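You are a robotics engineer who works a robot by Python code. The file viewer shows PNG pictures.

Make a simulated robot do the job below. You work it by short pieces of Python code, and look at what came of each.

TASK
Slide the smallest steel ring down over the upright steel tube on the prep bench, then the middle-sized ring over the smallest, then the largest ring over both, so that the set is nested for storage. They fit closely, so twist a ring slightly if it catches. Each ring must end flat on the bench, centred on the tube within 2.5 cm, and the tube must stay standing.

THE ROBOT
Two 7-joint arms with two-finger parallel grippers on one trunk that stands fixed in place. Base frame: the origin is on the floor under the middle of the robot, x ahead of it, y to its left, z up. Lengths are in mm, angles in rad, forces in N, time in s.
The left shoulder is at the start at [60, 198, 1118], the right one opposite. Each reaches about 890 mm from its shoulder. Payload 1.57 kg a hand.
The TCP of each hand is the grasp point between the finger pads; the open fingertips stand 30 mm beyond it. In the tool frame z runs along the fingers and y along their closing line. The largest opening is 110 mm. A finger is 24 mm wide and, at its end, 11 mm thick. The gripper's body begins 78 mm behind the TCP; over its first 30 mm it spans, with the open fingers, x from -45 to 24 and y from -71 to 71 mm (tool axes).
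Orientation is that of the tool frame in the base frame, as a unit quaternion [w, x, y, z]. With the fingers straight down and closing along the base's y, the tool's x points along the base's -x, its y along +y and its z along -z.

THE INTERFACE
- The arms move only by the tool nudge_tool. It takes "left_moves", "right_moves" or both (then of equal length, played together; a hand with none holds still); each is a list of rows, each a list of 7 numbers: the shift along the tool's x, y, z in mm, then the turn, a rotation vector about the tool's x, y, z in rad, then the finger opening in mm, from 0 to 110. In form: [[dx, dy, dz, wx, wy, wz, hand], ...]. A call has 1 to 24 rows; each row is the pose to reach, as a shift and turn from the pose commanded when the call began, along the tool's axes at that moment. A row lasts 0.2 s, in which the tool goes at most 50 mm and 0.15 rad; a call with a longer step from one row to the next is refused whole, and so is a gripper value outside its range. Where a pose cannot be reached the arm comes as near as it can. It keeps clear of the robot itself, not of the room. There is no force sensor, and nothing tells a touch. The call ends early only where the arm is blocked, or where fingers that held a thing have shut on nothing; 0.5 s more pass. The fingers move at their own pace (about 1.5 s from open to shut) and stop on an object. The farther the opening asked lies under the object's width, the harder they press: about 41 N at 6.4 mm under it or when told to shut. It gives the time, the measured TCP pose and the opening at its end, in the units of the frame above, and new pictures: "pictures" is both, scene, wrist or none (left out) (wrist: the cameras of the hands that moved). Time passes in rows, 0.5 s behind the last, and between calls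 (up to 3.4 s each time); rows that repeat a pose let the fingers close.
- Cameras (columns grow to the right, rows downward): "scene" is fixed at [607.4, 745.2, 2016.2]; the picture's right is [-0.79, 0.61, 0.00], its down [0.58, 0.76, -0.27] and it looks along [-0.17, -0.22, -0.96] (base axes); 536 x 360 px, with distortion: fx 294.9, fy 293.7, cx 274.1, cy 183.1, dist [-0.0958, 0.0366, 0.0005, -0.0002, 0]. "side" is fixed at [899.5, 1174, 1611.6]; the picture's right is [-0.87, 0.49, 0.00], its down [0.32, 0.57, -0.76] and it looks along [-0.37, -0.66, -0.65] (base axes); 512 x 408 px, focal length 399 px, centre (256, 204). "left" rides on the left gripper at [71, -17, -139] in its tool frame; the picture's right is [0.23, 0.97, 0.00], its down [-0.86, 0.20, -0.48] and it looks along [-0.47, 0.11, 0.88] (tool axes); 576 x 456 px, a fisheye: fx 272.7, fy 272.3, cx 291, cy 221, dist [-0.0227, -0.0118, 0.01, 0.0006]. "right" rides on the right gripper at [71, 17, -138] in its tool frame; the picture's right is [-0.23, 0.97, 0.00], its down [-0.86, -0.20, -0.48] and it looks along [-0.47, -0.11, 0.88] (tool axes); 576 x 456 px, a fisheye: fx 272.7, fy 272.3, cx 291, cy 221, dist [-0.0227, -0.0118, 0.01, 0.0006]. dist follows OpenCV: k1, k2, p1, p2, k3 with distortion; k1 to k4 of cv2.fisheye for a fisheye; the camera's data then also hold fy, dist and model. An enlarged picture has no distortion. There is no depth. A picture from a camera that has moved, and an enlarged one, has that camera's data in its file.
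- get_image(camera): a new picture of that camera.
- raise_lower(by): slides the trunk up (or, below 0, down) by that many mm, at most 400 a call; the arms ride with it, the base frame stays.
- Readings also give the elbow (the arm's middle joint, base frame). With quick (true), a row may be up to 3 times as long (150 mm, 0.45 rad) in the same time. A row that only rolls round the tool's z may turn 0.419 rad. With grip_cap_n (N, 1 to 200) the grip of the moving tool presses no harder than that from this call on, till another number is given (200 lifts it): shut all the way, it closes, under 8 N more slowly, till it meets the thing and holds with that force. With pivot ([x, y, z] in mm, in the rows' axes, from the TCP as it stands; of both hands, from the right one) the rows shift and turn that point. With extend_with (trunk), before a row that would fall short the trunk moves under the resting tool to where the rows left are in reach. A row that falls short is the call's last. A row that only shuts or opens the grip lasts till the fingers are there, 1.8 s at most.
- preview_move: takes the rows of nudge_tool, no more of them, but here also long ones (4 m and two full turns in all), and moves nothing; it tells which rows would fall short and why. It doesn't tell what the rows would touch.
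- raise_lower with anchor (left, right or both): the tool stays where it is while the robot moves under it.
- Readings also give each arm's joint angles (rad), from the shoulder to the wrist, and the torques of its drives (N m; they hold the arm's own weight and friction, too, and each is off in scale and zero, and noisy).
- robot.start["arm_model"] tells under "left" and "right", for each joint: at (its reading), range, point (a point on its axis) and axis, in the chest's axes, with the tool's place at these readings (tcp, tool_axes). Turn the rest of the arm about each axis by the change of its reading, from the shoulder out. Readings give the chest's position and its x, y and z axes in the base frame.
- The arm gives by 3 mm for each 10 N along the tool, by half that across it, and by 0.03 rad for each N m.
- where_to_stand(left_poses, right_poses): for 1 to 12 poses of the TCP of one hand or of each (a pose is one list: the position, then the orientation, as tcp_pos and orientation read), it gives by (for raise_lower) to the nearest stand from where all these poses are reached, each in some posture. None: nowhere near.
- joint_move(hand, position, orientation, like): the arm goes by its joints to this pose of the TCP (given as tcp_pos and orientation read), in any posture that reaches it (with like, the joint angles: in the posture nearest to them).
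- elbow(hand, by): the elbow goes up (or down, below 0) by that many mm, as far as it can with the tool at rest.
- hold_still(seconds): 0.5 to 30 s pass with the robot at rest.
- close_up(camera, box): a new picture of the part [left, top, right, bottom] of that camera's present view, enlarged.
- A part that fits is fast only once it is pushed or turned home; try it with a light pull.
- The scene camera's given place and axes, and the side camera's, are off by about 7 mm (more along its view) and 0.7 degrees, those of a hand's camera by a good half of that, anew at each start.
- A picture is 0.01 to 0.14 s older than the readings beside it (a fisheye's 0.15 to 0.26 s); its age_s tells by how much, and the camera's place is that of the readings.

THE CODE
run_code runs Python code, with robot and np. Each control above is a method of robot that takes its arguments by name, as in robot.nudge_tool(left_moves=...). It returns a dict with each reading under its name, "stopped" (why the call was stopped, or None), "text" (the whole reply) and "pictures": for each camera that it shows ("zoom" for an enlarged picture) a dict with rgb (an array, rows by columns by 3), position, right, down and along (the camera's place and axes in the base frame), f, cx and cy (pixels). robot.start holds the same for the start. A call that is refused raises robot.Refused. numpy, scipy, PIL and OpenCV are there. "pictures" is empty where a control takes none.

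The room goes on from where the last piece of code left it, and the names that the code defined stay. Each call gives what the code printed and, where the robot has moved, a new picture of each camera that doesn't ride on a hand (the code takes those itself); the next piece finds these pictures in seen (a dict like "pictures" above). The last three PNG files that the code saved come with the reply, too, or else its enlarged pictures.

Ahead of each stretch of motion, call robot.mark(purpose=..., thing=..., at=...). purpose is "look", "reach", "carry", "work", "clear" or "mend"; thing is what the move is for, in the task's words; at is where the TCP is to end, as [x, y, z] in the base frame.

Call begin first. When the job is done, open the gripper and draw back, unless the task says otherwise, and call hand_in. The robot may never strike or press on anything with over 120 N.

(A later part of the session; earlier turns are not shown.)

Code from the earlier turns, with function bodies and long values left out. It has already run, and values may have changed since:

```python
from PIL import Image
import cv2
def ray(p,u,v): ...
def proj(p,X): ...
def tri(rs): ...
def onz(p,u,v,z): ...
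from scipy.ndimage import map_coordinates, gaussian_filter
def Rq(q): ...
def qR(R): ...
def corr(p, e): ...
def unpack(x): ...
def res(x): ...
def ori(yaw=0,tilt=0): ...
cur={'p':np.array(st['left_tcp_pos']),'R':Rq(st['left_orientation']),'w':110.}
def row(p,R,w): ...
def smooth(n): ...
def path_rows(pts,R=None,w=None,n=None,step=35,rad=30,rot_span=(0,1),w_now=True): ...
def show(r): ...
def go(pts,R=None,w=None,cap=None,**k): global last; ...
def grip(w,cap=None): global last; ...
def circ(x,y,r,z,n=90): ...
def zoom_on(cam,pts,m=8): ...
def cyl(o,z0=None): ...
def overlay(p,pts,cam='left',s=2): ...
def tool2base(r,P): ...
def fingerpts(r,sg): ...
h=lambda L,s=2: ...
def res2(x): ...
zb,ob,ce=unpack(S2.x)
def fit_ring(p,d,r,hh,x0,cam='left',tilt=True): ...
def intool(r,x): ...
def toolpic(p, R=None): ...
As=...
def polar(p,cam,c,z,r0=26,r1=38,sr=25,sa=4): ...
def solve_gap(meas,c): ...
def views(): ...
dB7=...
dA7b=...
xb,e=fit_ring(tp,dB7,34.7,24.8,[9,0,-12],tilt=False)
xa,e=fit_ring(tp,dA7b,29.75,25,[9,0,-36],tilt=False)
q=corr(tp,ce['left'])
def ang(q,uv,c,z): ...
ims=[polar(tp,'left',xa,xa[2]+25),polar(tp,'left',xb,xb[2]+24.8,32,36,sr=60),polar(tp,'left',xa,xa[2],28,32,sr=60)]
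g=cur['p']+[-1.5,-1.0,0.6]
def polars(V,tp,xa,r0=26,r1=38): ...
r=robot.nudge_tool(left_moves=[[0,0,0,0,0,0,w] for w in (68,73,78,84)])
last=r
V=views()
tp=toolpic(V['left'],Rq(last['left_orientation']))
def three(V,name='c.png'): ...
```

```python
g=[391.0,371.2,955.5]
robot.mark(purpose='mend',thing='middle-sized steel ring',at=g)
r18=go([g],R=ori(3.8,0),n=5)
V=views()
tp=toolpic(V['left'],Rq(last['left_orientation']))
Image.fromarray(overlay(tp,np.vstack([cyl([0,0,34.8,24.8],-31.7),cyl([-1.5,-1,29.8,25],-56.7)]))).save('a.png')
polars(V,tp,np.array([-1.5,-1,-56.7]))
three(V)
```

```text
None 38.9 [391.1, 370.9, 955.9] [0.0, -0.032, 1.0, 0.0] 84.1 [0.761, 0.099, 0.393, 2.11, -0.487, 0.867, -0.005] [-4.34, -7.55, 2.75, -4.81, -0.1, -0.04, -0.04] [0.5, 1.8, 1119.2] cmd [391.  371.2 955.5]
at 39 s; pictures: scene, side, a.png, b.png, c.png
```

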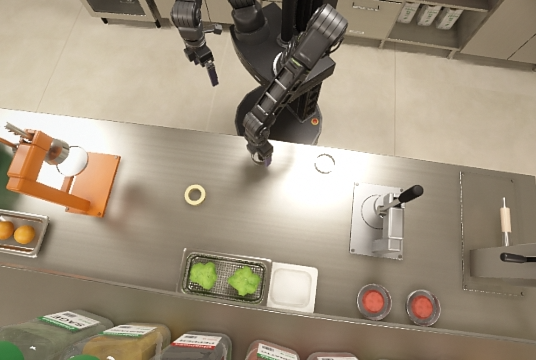

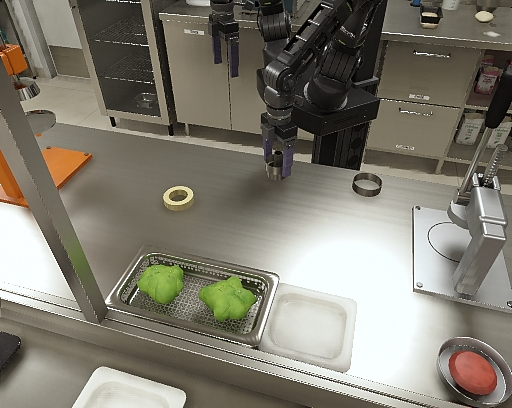

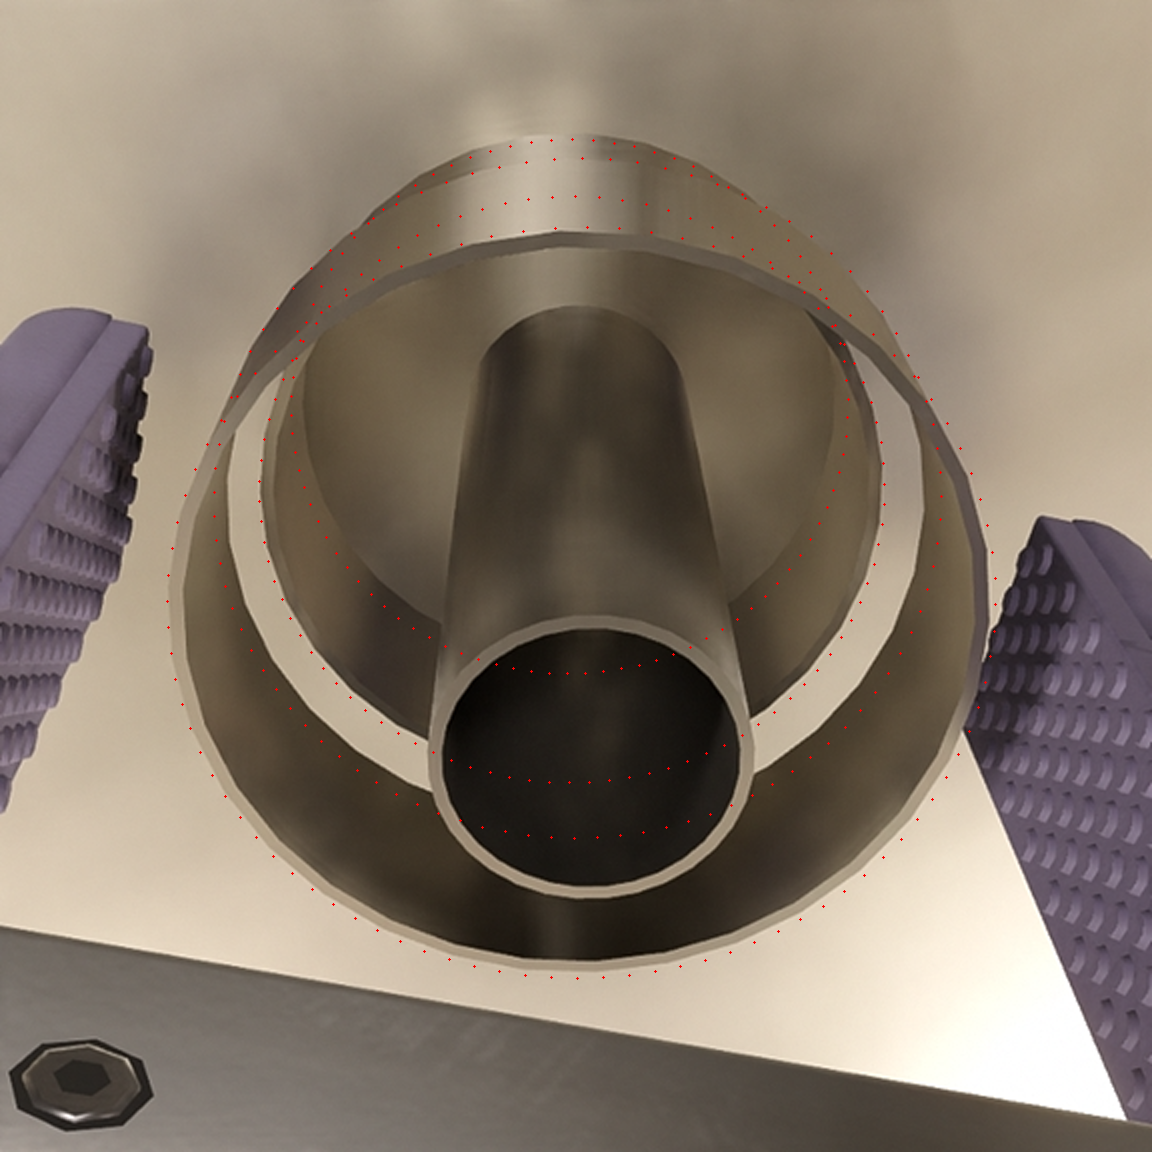

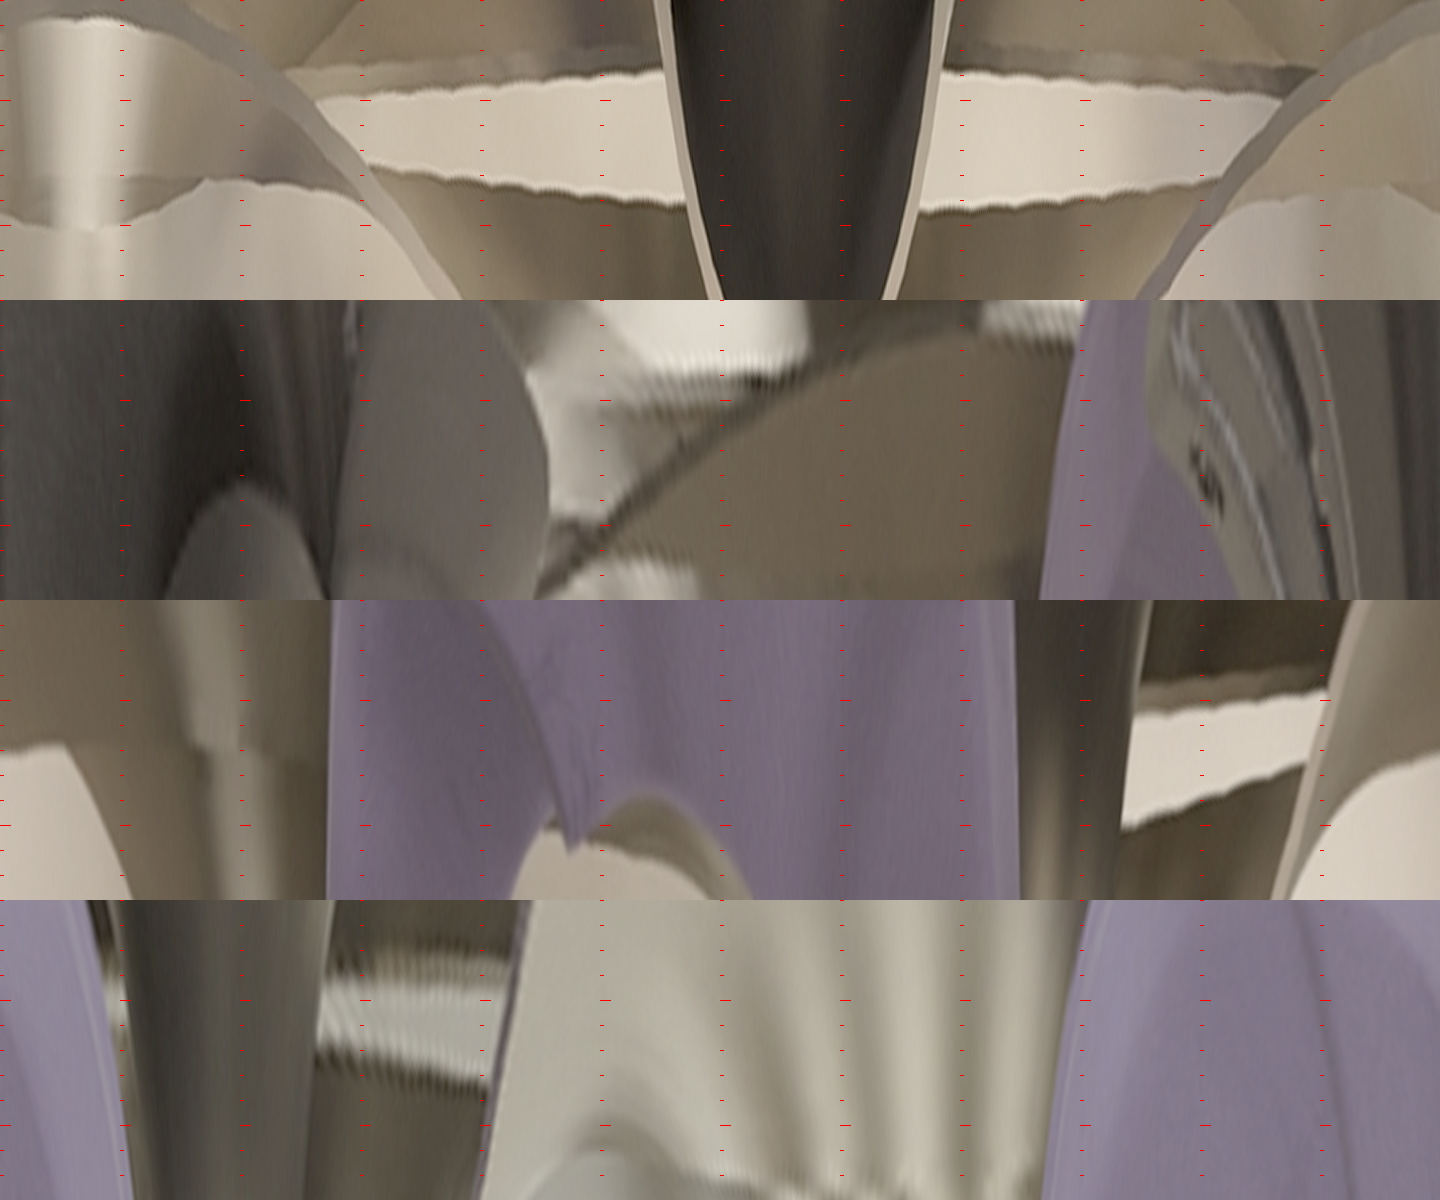

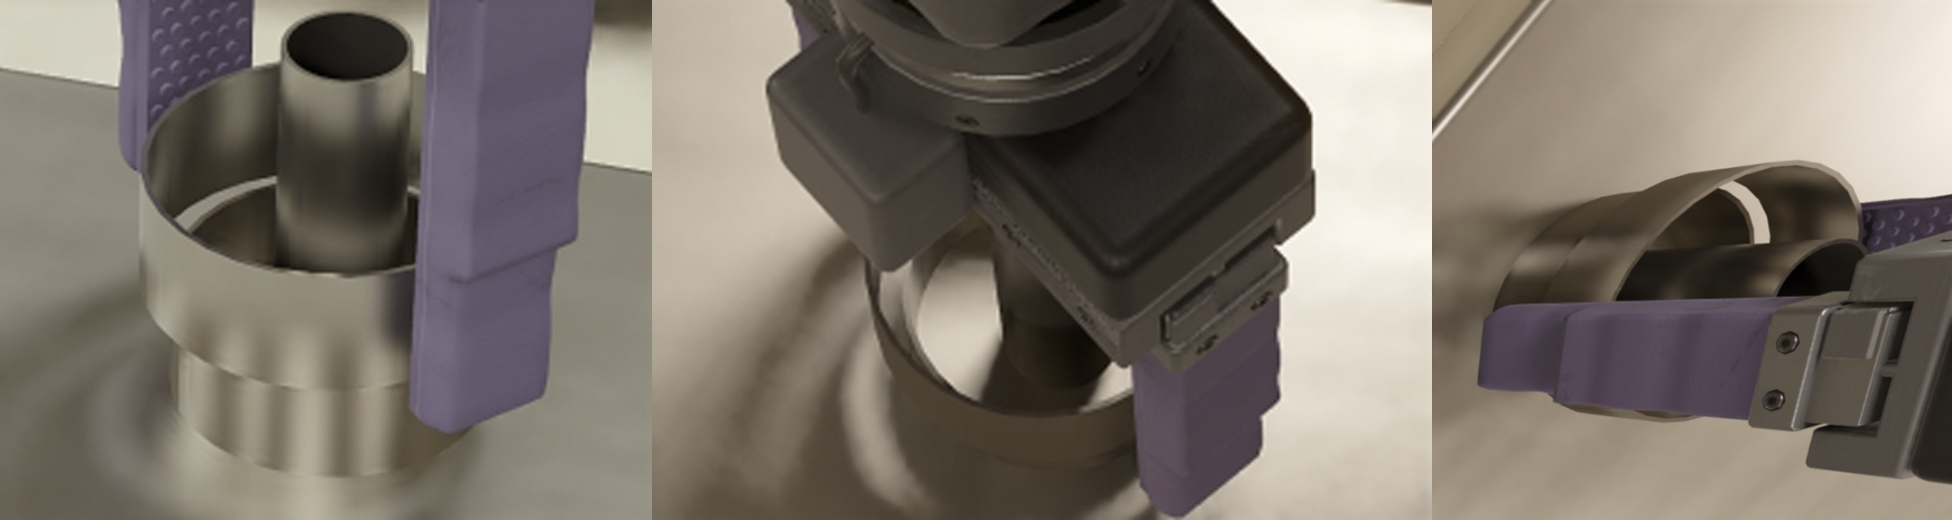

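```python
dB8={'T':h([(555,233),(636,234),(169,610),(989,620),(565,971),(258,829),(861,867),(400,264),(875,338)]),'Bi':h([(227,480),(924,500),(312,720),(430,792),(760,771),(860,682)])}
dA8={'T':h([(261,490),(882,480),(306,638),(425,741),(755,719),(848,613)]),'Bo':h([(565,134),(445,163),(705,168)])}
xb,e=fit_ring(tp,dB8,34.7,24.8,[0,0,-32],tilt=False);print(xb,e)
xa,e=fit_ring(tp,dA8,29.75,25,[0,0,-57],tilt=False);print(xa,e,xa-xb)
g=cur['p']+[0,0,-1.5]
robot.mark(purpose='mend',thing='middle-sized steel ring',at=[float(a) for a in g])
r=robot.nudge_tool(left_moves=[row(g,cur['R'],w) for w in (72,64,59,55,55)]);cur.update(p=g,w=55);last=r;show(r);r19=r
V=views()
tp=toolpic(V['left'],Rq(last['left_orientation']))
dz=np.array([0,0,1.5,0,0]);xb=xb+dz;xa=xa+dz
def both(xb,xa,rb=34.7,ra=29.75): return np.vstack([cyl([xb[0],xb[1],rb,24.8],xb[2]),cyl([xa[0],xa[1],ra,25],xa[2])])
Image.fromarray(overlay(tp,both(xb,xa))).save('a.png')
Image.fromarray(np.vstack([polar(tp,'left',xa,xa[2]+25,27,37,sr=50),polar(tp,'left',xb,xb[2]+24.8,32,37,sr=60)])).save('b.png')
three(V)
```

```text
[  0.297  -0.176 -32.926  -0.      0.   ] 0.6233275129088156
[ -1.87   -1.211 -57.515   0.      0.   ] 0.11051850285290143 [ -2.167  -1.035 -24.589   0.     -0.   ]
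None 40.6 [391.9, 371.5, 954.6] [-0.001, -0.032, 1.0, 0.0] 59.8 [0.759, 0.106, 0.391, 2.107, -0.489, 0.867, -0.003] [-4.56, -7.05, 2.78, -5.2, -0.07, 0.03, -0.03] [0.3, 1.7, 1119.2] cmd [391.  371.2 954. ]
at 41 s; pictures: scene, side, a.png, b.png, c.png
```

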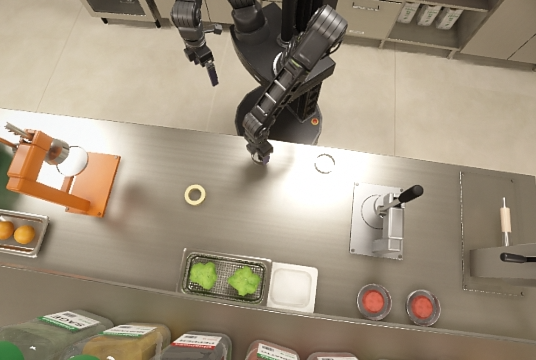

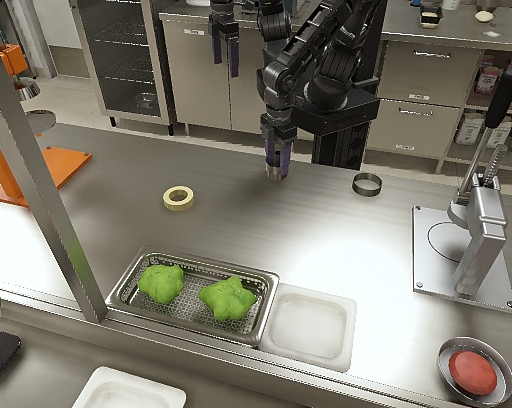

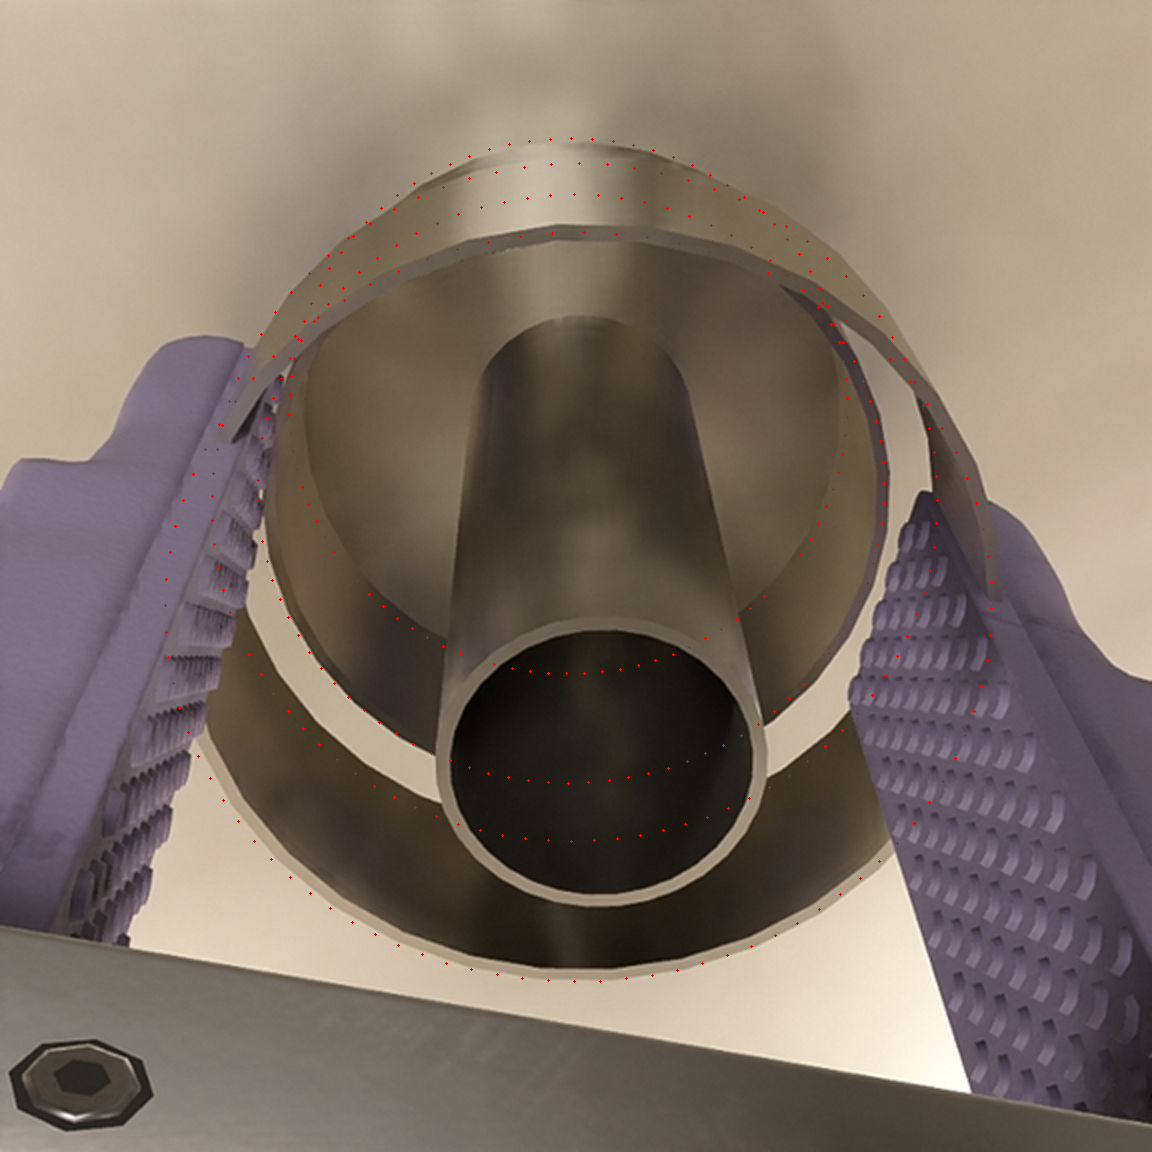

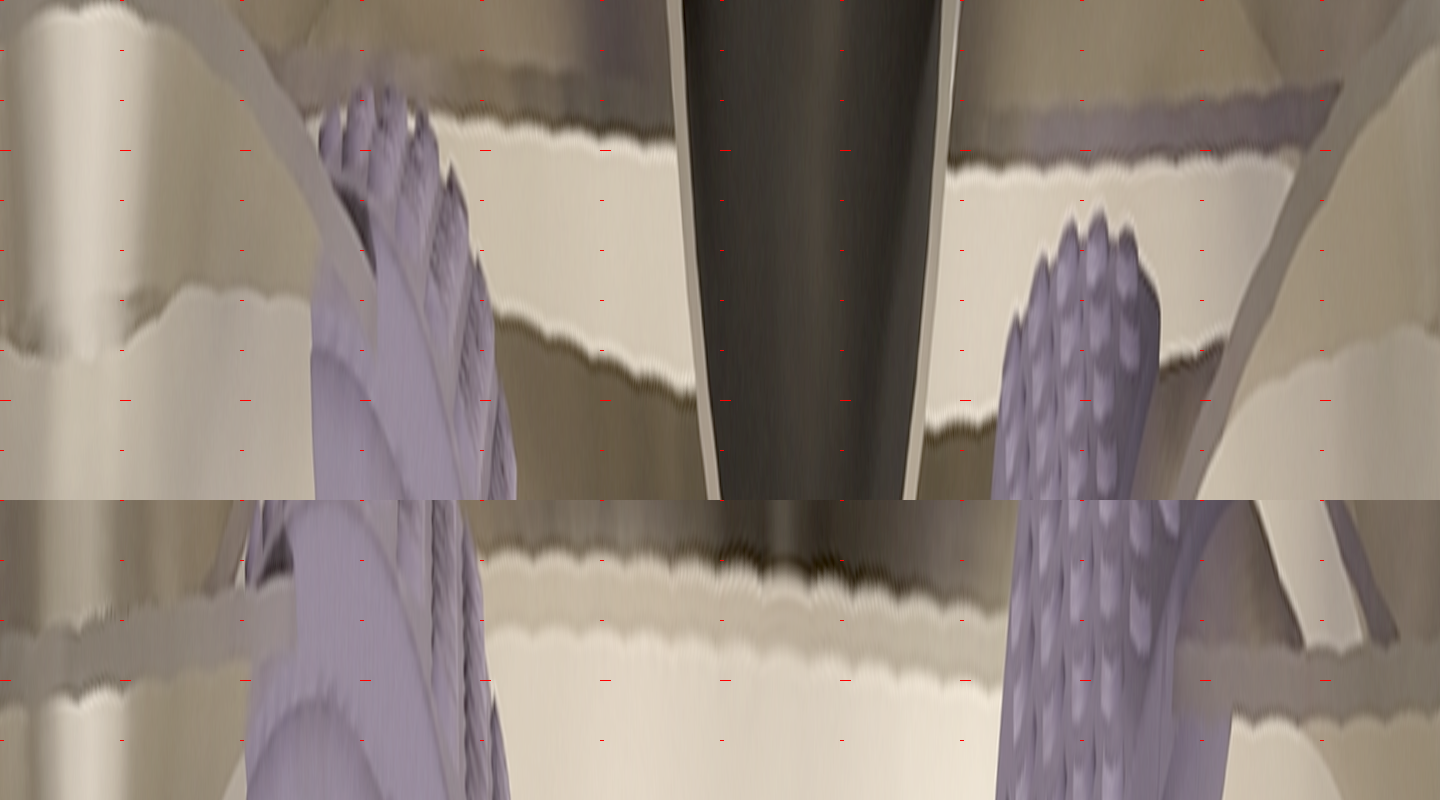

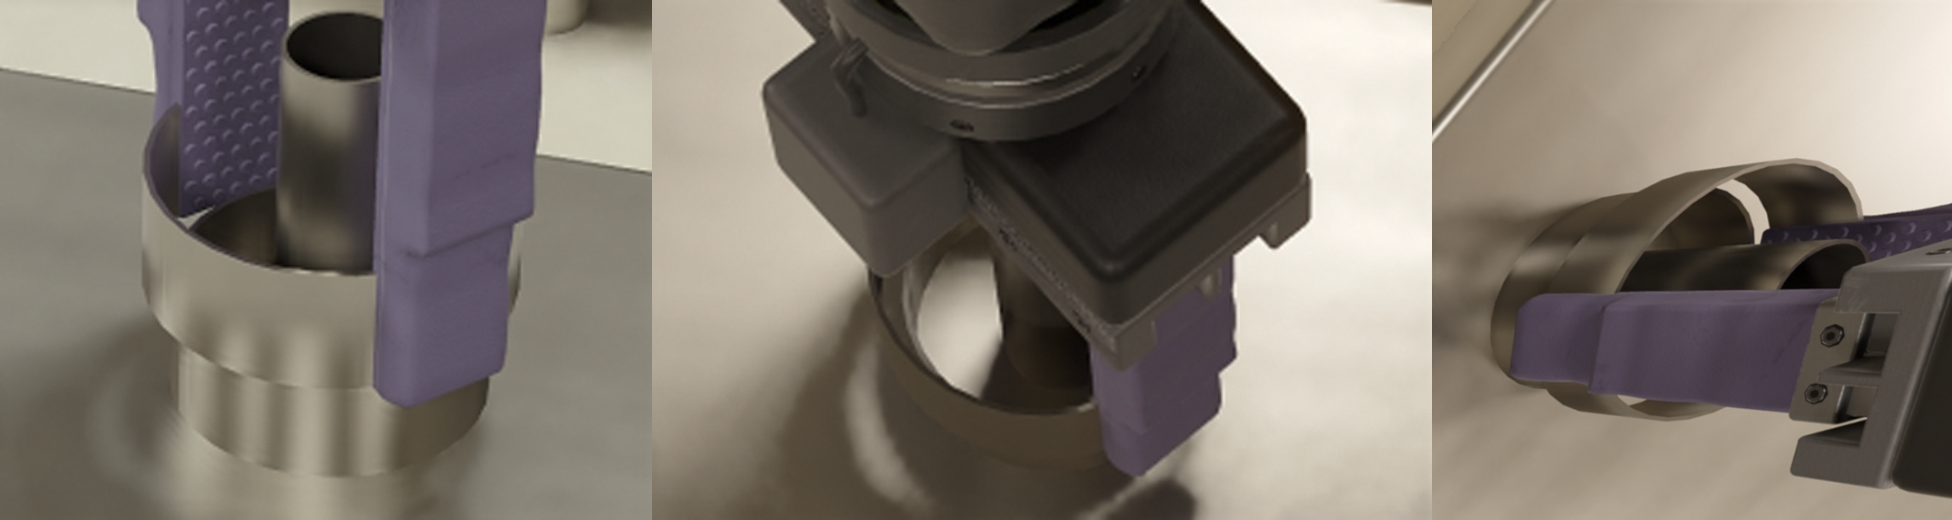

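```python
g0=cur['p'].copy()
g=g0+[-2.5,-1.2,3]
robot.mark(purpose='work',thing='middle-sized steel ring',at=[float(a) for a in g])
rows=[row(g0+[-1,-.5,3],ori(3.8),55)]+[row(g,ori(3.8-30*f),55) for f in smooth(4)]
r=robot.nudge_tool(left_moves=rows);cur.update(p=g,R=ori(-26.2));last=r;show(r);r20=r
V=views()
tp=toolpic(V['left'],Rq(last['left_orientation']))
xa2=np.array([0,0,xa[2]-3]);xb2=np.array([0,0,xb[2]])
Image.fromarray(overlay(tp,both(xb2,xa2))).save('a.png')
Image.fromarray(np.vstack([polar(tp,'left',xa2,xa2[2]+25,27,37,sr=50),polar(tp,'left',xb2,xb2[2]+24.8,32,37,sr=60)])).save('b.png')
three(V)
```

```text
None 41.9 [390.0, 370.2, 957.1] [0.0, 0.226, 0.974, -0.002] 59.8 [0.775, 0.093, 0.405, 2.117, -0.478, 0.866, -0.529] [-4.38, -7.39, 2.62, -4.83, -0.07, 0.05, -0.04] [0.4, 1.7, 1119.2] cmd [388.5 370.  957. ]
at 42 s; pictures: scene, side, a.png, b.png, c.png
```

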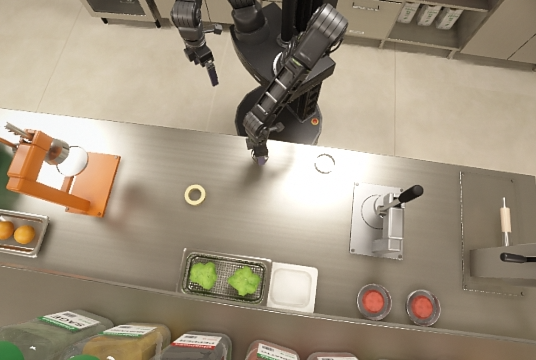

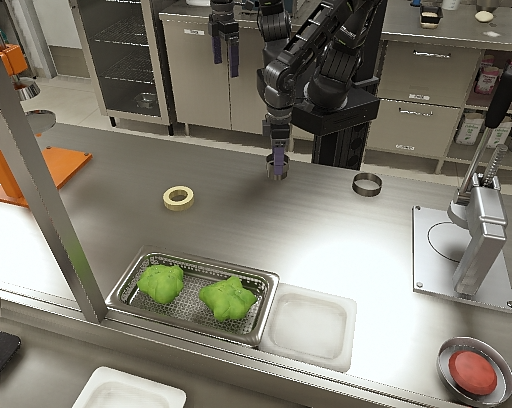

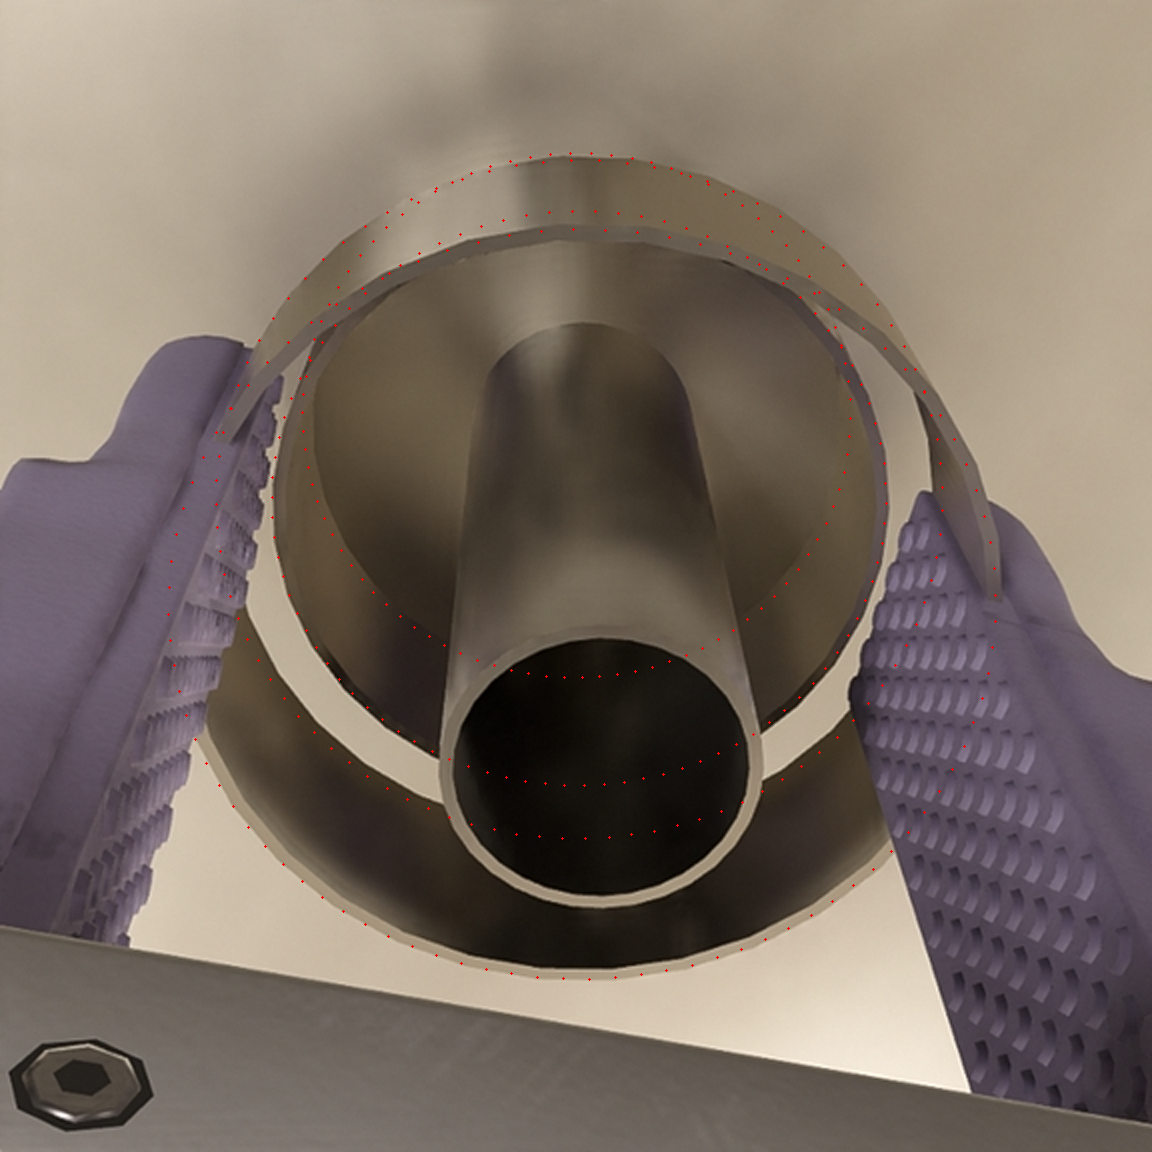

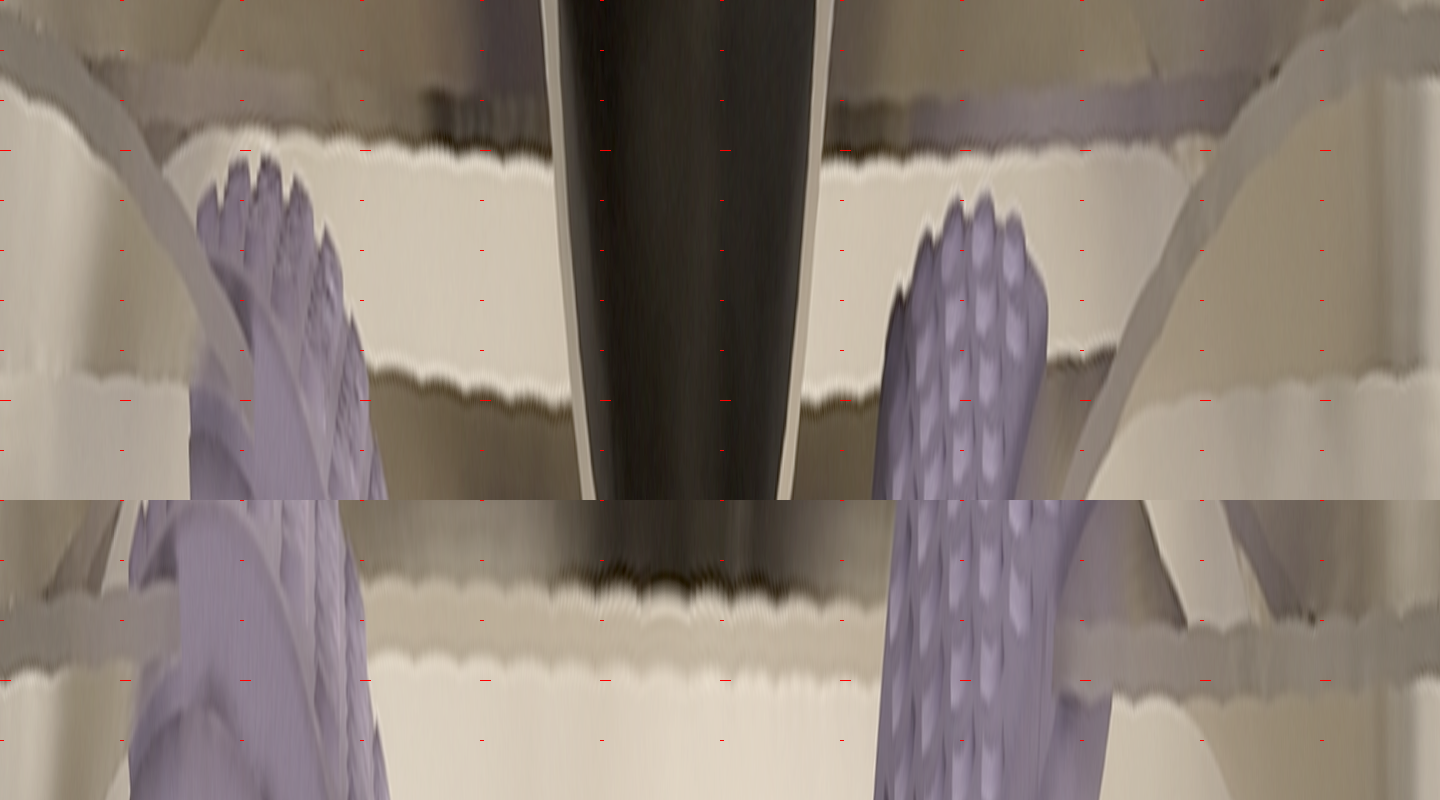

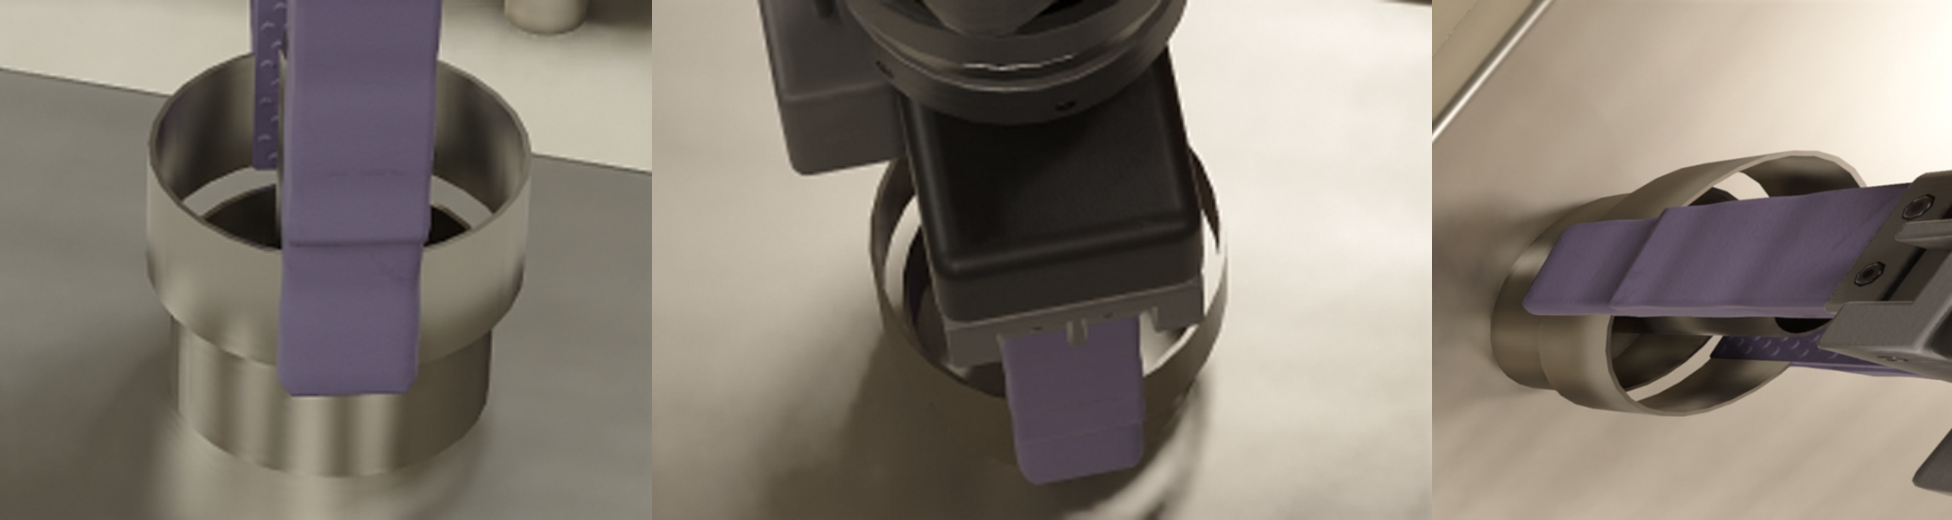

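```python
robot.mark(purpose='carry',thing='middle-sized steel ring',at=[388.5,370.,930.])
r=go([[388.5,370.,950.]],n=2)
tq=r['left_joint torques']
if tq[1]<-6.6 and tq[3]<-3.9 and r['left_tcp_pos'][2]<952:
    r=go([[388.5,370.,930.3]],n=5)
V=views()
tp=toolpic(V['left'],Rq(last['left_orientation']))
xa3=xa2+[0,0,957-cur['p'][2]]
Image.fromarray(overlay(tp,both(xb2,xa3))).save('a.png')
three(V)
```

```text
None 42.5 [388.9, 371.6, 954.1] [0.002, 0.225, 0.974, 0.0] 59.7 [0.773, 0.098, 0.401, 2.121, -0.487, 0.855, -0.522] [-2.06, -4.46, 1.37, -2.43, 0.05, -0.01, -0.05] [0.0, 1.3, 1119.4] cmd [388.5 370.  950. ]
at 43 s; pictures: scene, side, a.png, c.png
```

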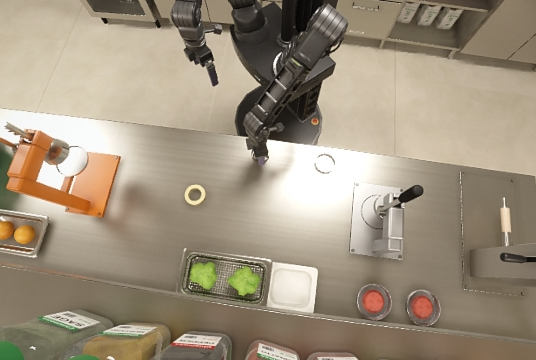

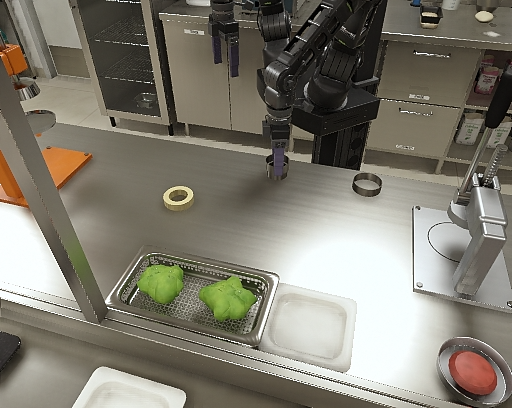

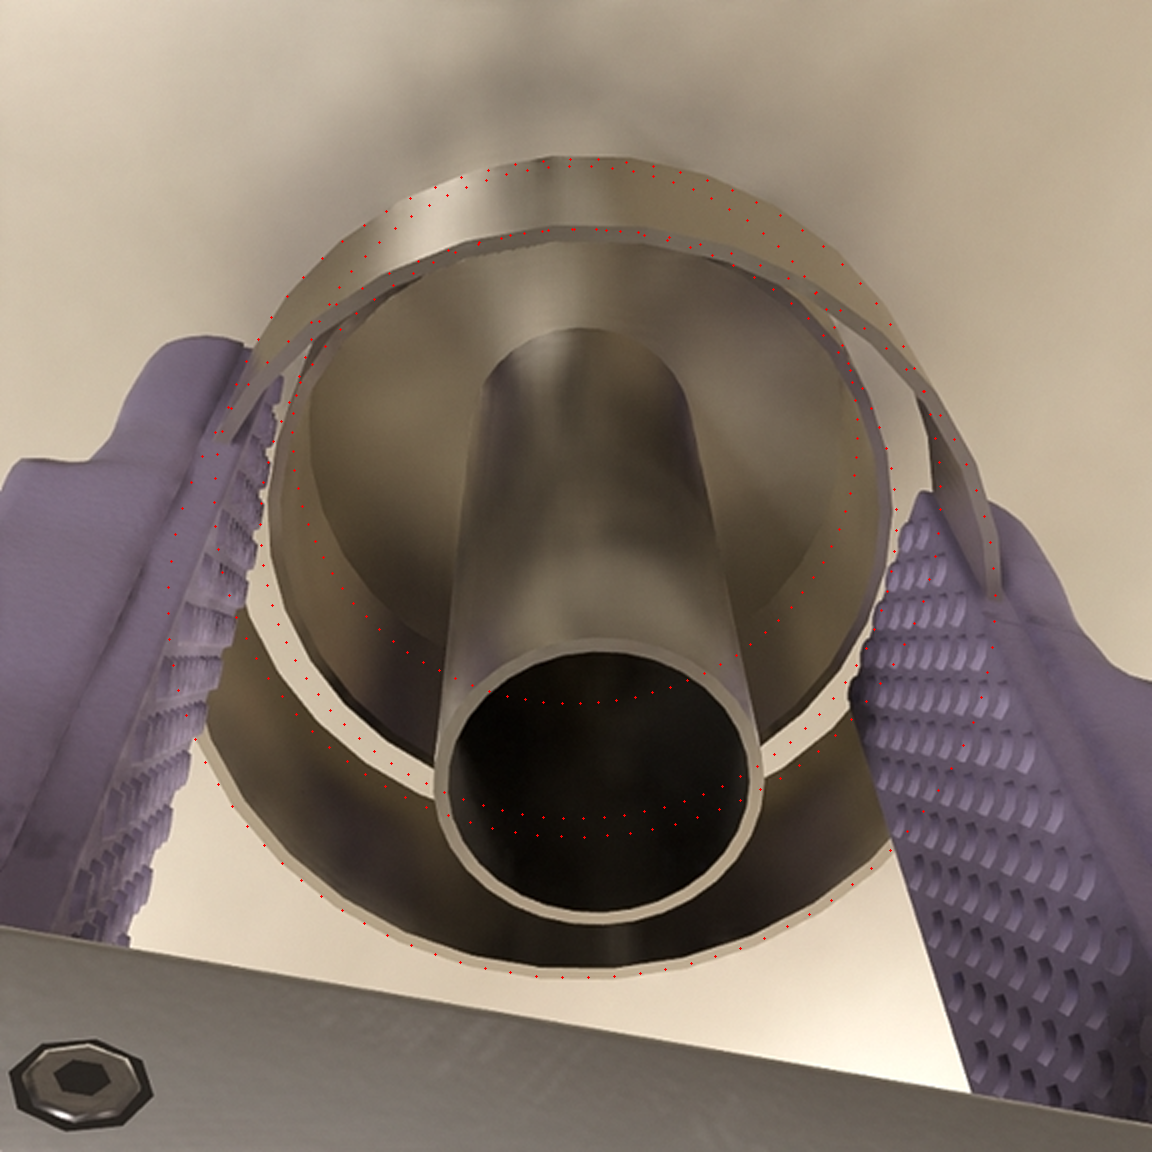

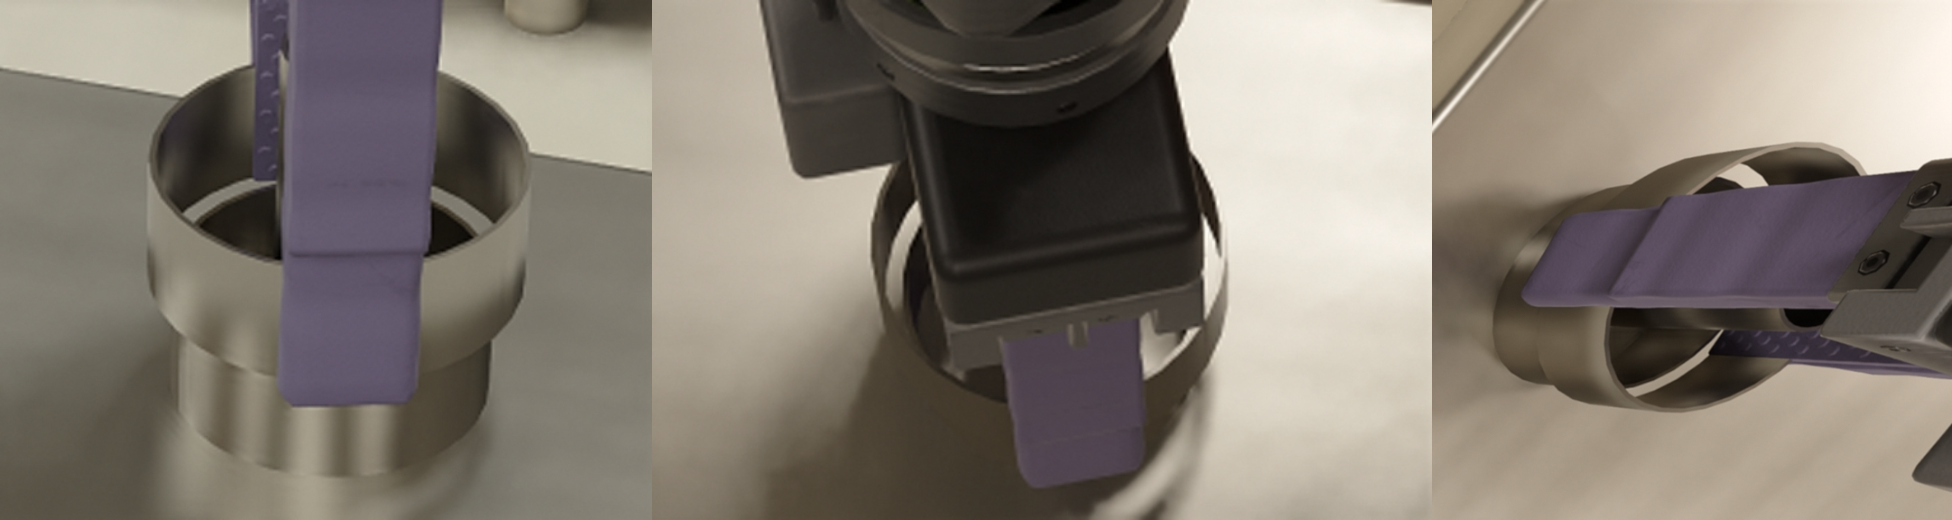

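```python
def phase(p,cam,c,z,r,sector=None,half=0.9):
    # facet phase of a rim edge: track the edge in polar form and take the 32nd harmonic
    a=np.radians(np.arange(-180,180,0.25));rs=np.arange(r-half,r+half,0.02)
    Aa,Rr=np.meshgrid(a,rs)
    X=np.stack([c[0]+Rr*np.cos(Aa),c[1]+Rr*np.sin(Aa),np.full(Aa.shape,z)],-1).reshape(-1,3)
    uv=proj(corr(p,ce[cam]),X)
    I=map_coordinates(p['rgb'].astype(float).mean(2),[uv[:,1]-.5,uv[:,0]-.5],order=3).reshape(Aa.shape)
    I=gaussian_filter(I,(2,1));S_=gaussian_filter(I,(0,25),mode='wrap');G=np.gradient(S_,axis=0)
    d=-((I-S_)*G).sum(0)/((G*G).sum(0)+20)*0.02
    m=np.ones(len(a),bool) if sector is None else np.any([(np.degrees(a)>s0)&(np.degrees(a)<s1) for s0,s1 in sector],0)
    cc=(np.clip(d,-.15,.15)[m]*np.exp(32j*a[m])).mean()
    return round(float(np.degrees(np.angle(cc))/32%11.25),2),round(float(abs(cc)),3)
xaC=xa2+[0,0,2.7]
print('A',phase(tp,'left',xaC,xaC[2]+25,29.8,[(-95,-48),(30,100)]),'B',phase(tp,'left',xb2,xb2[2]+24.8,33.5,[(-80,35)]))
pol0=polar(tp,'left',xaC,xaC[2]+25,27,35,sr=50)
g=np.array([388.5,370.,951.])
robot.mark(purpose='work',thing='middle-sized steel ring',at=[float(a) for a in g])
r=robot.nudge_tool(left_moves=[row(g,ori(y),55) for y in np.linspace(-26.2,-7,5)[1:]]);cur.update(p=g,R=ori(-7));last=r;show(r)
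V=views()
tp=toolpic(V['left'],Rq(last['left_orientation']))
print('A',phase(tp,'left',xaC,xaC[2]+25,29.8,[(-76,-29),(49,119)]),'B',phase(tp,'left',xb2,xb2[2]+24.8,33.5,[(-61,54)]))
Image.fromarray(overlay(tp,both(xb2,xaC))).save('a.png')
Image.fromarray(np.vstack([pol0,polar(tp,'left',xaC,xaC[2]+25,27,35,sr=50)])).save('b.png')
three(V)
```

```text
A (2.19, 0.025) B (3.06, 0.033)
None 44.0 [387.8, 369.9, 953.3] [0.003, 0.064, 0.998, 0.0] 59.8 [0.749, 0.093, 0.374, 2.126, -0.482, 0.85, -0.199] [-2.45, -6.4, 1.89, -3.81, -0.21, 0.01, -0.01] [0.1, 1.3, 1119.2] cmd [388.5 370.  951. ]
A (1.09, 0.02) B (10.71, 0.033)
at 44 s; pictures: scene, side, a.png, b.png, c.png
```

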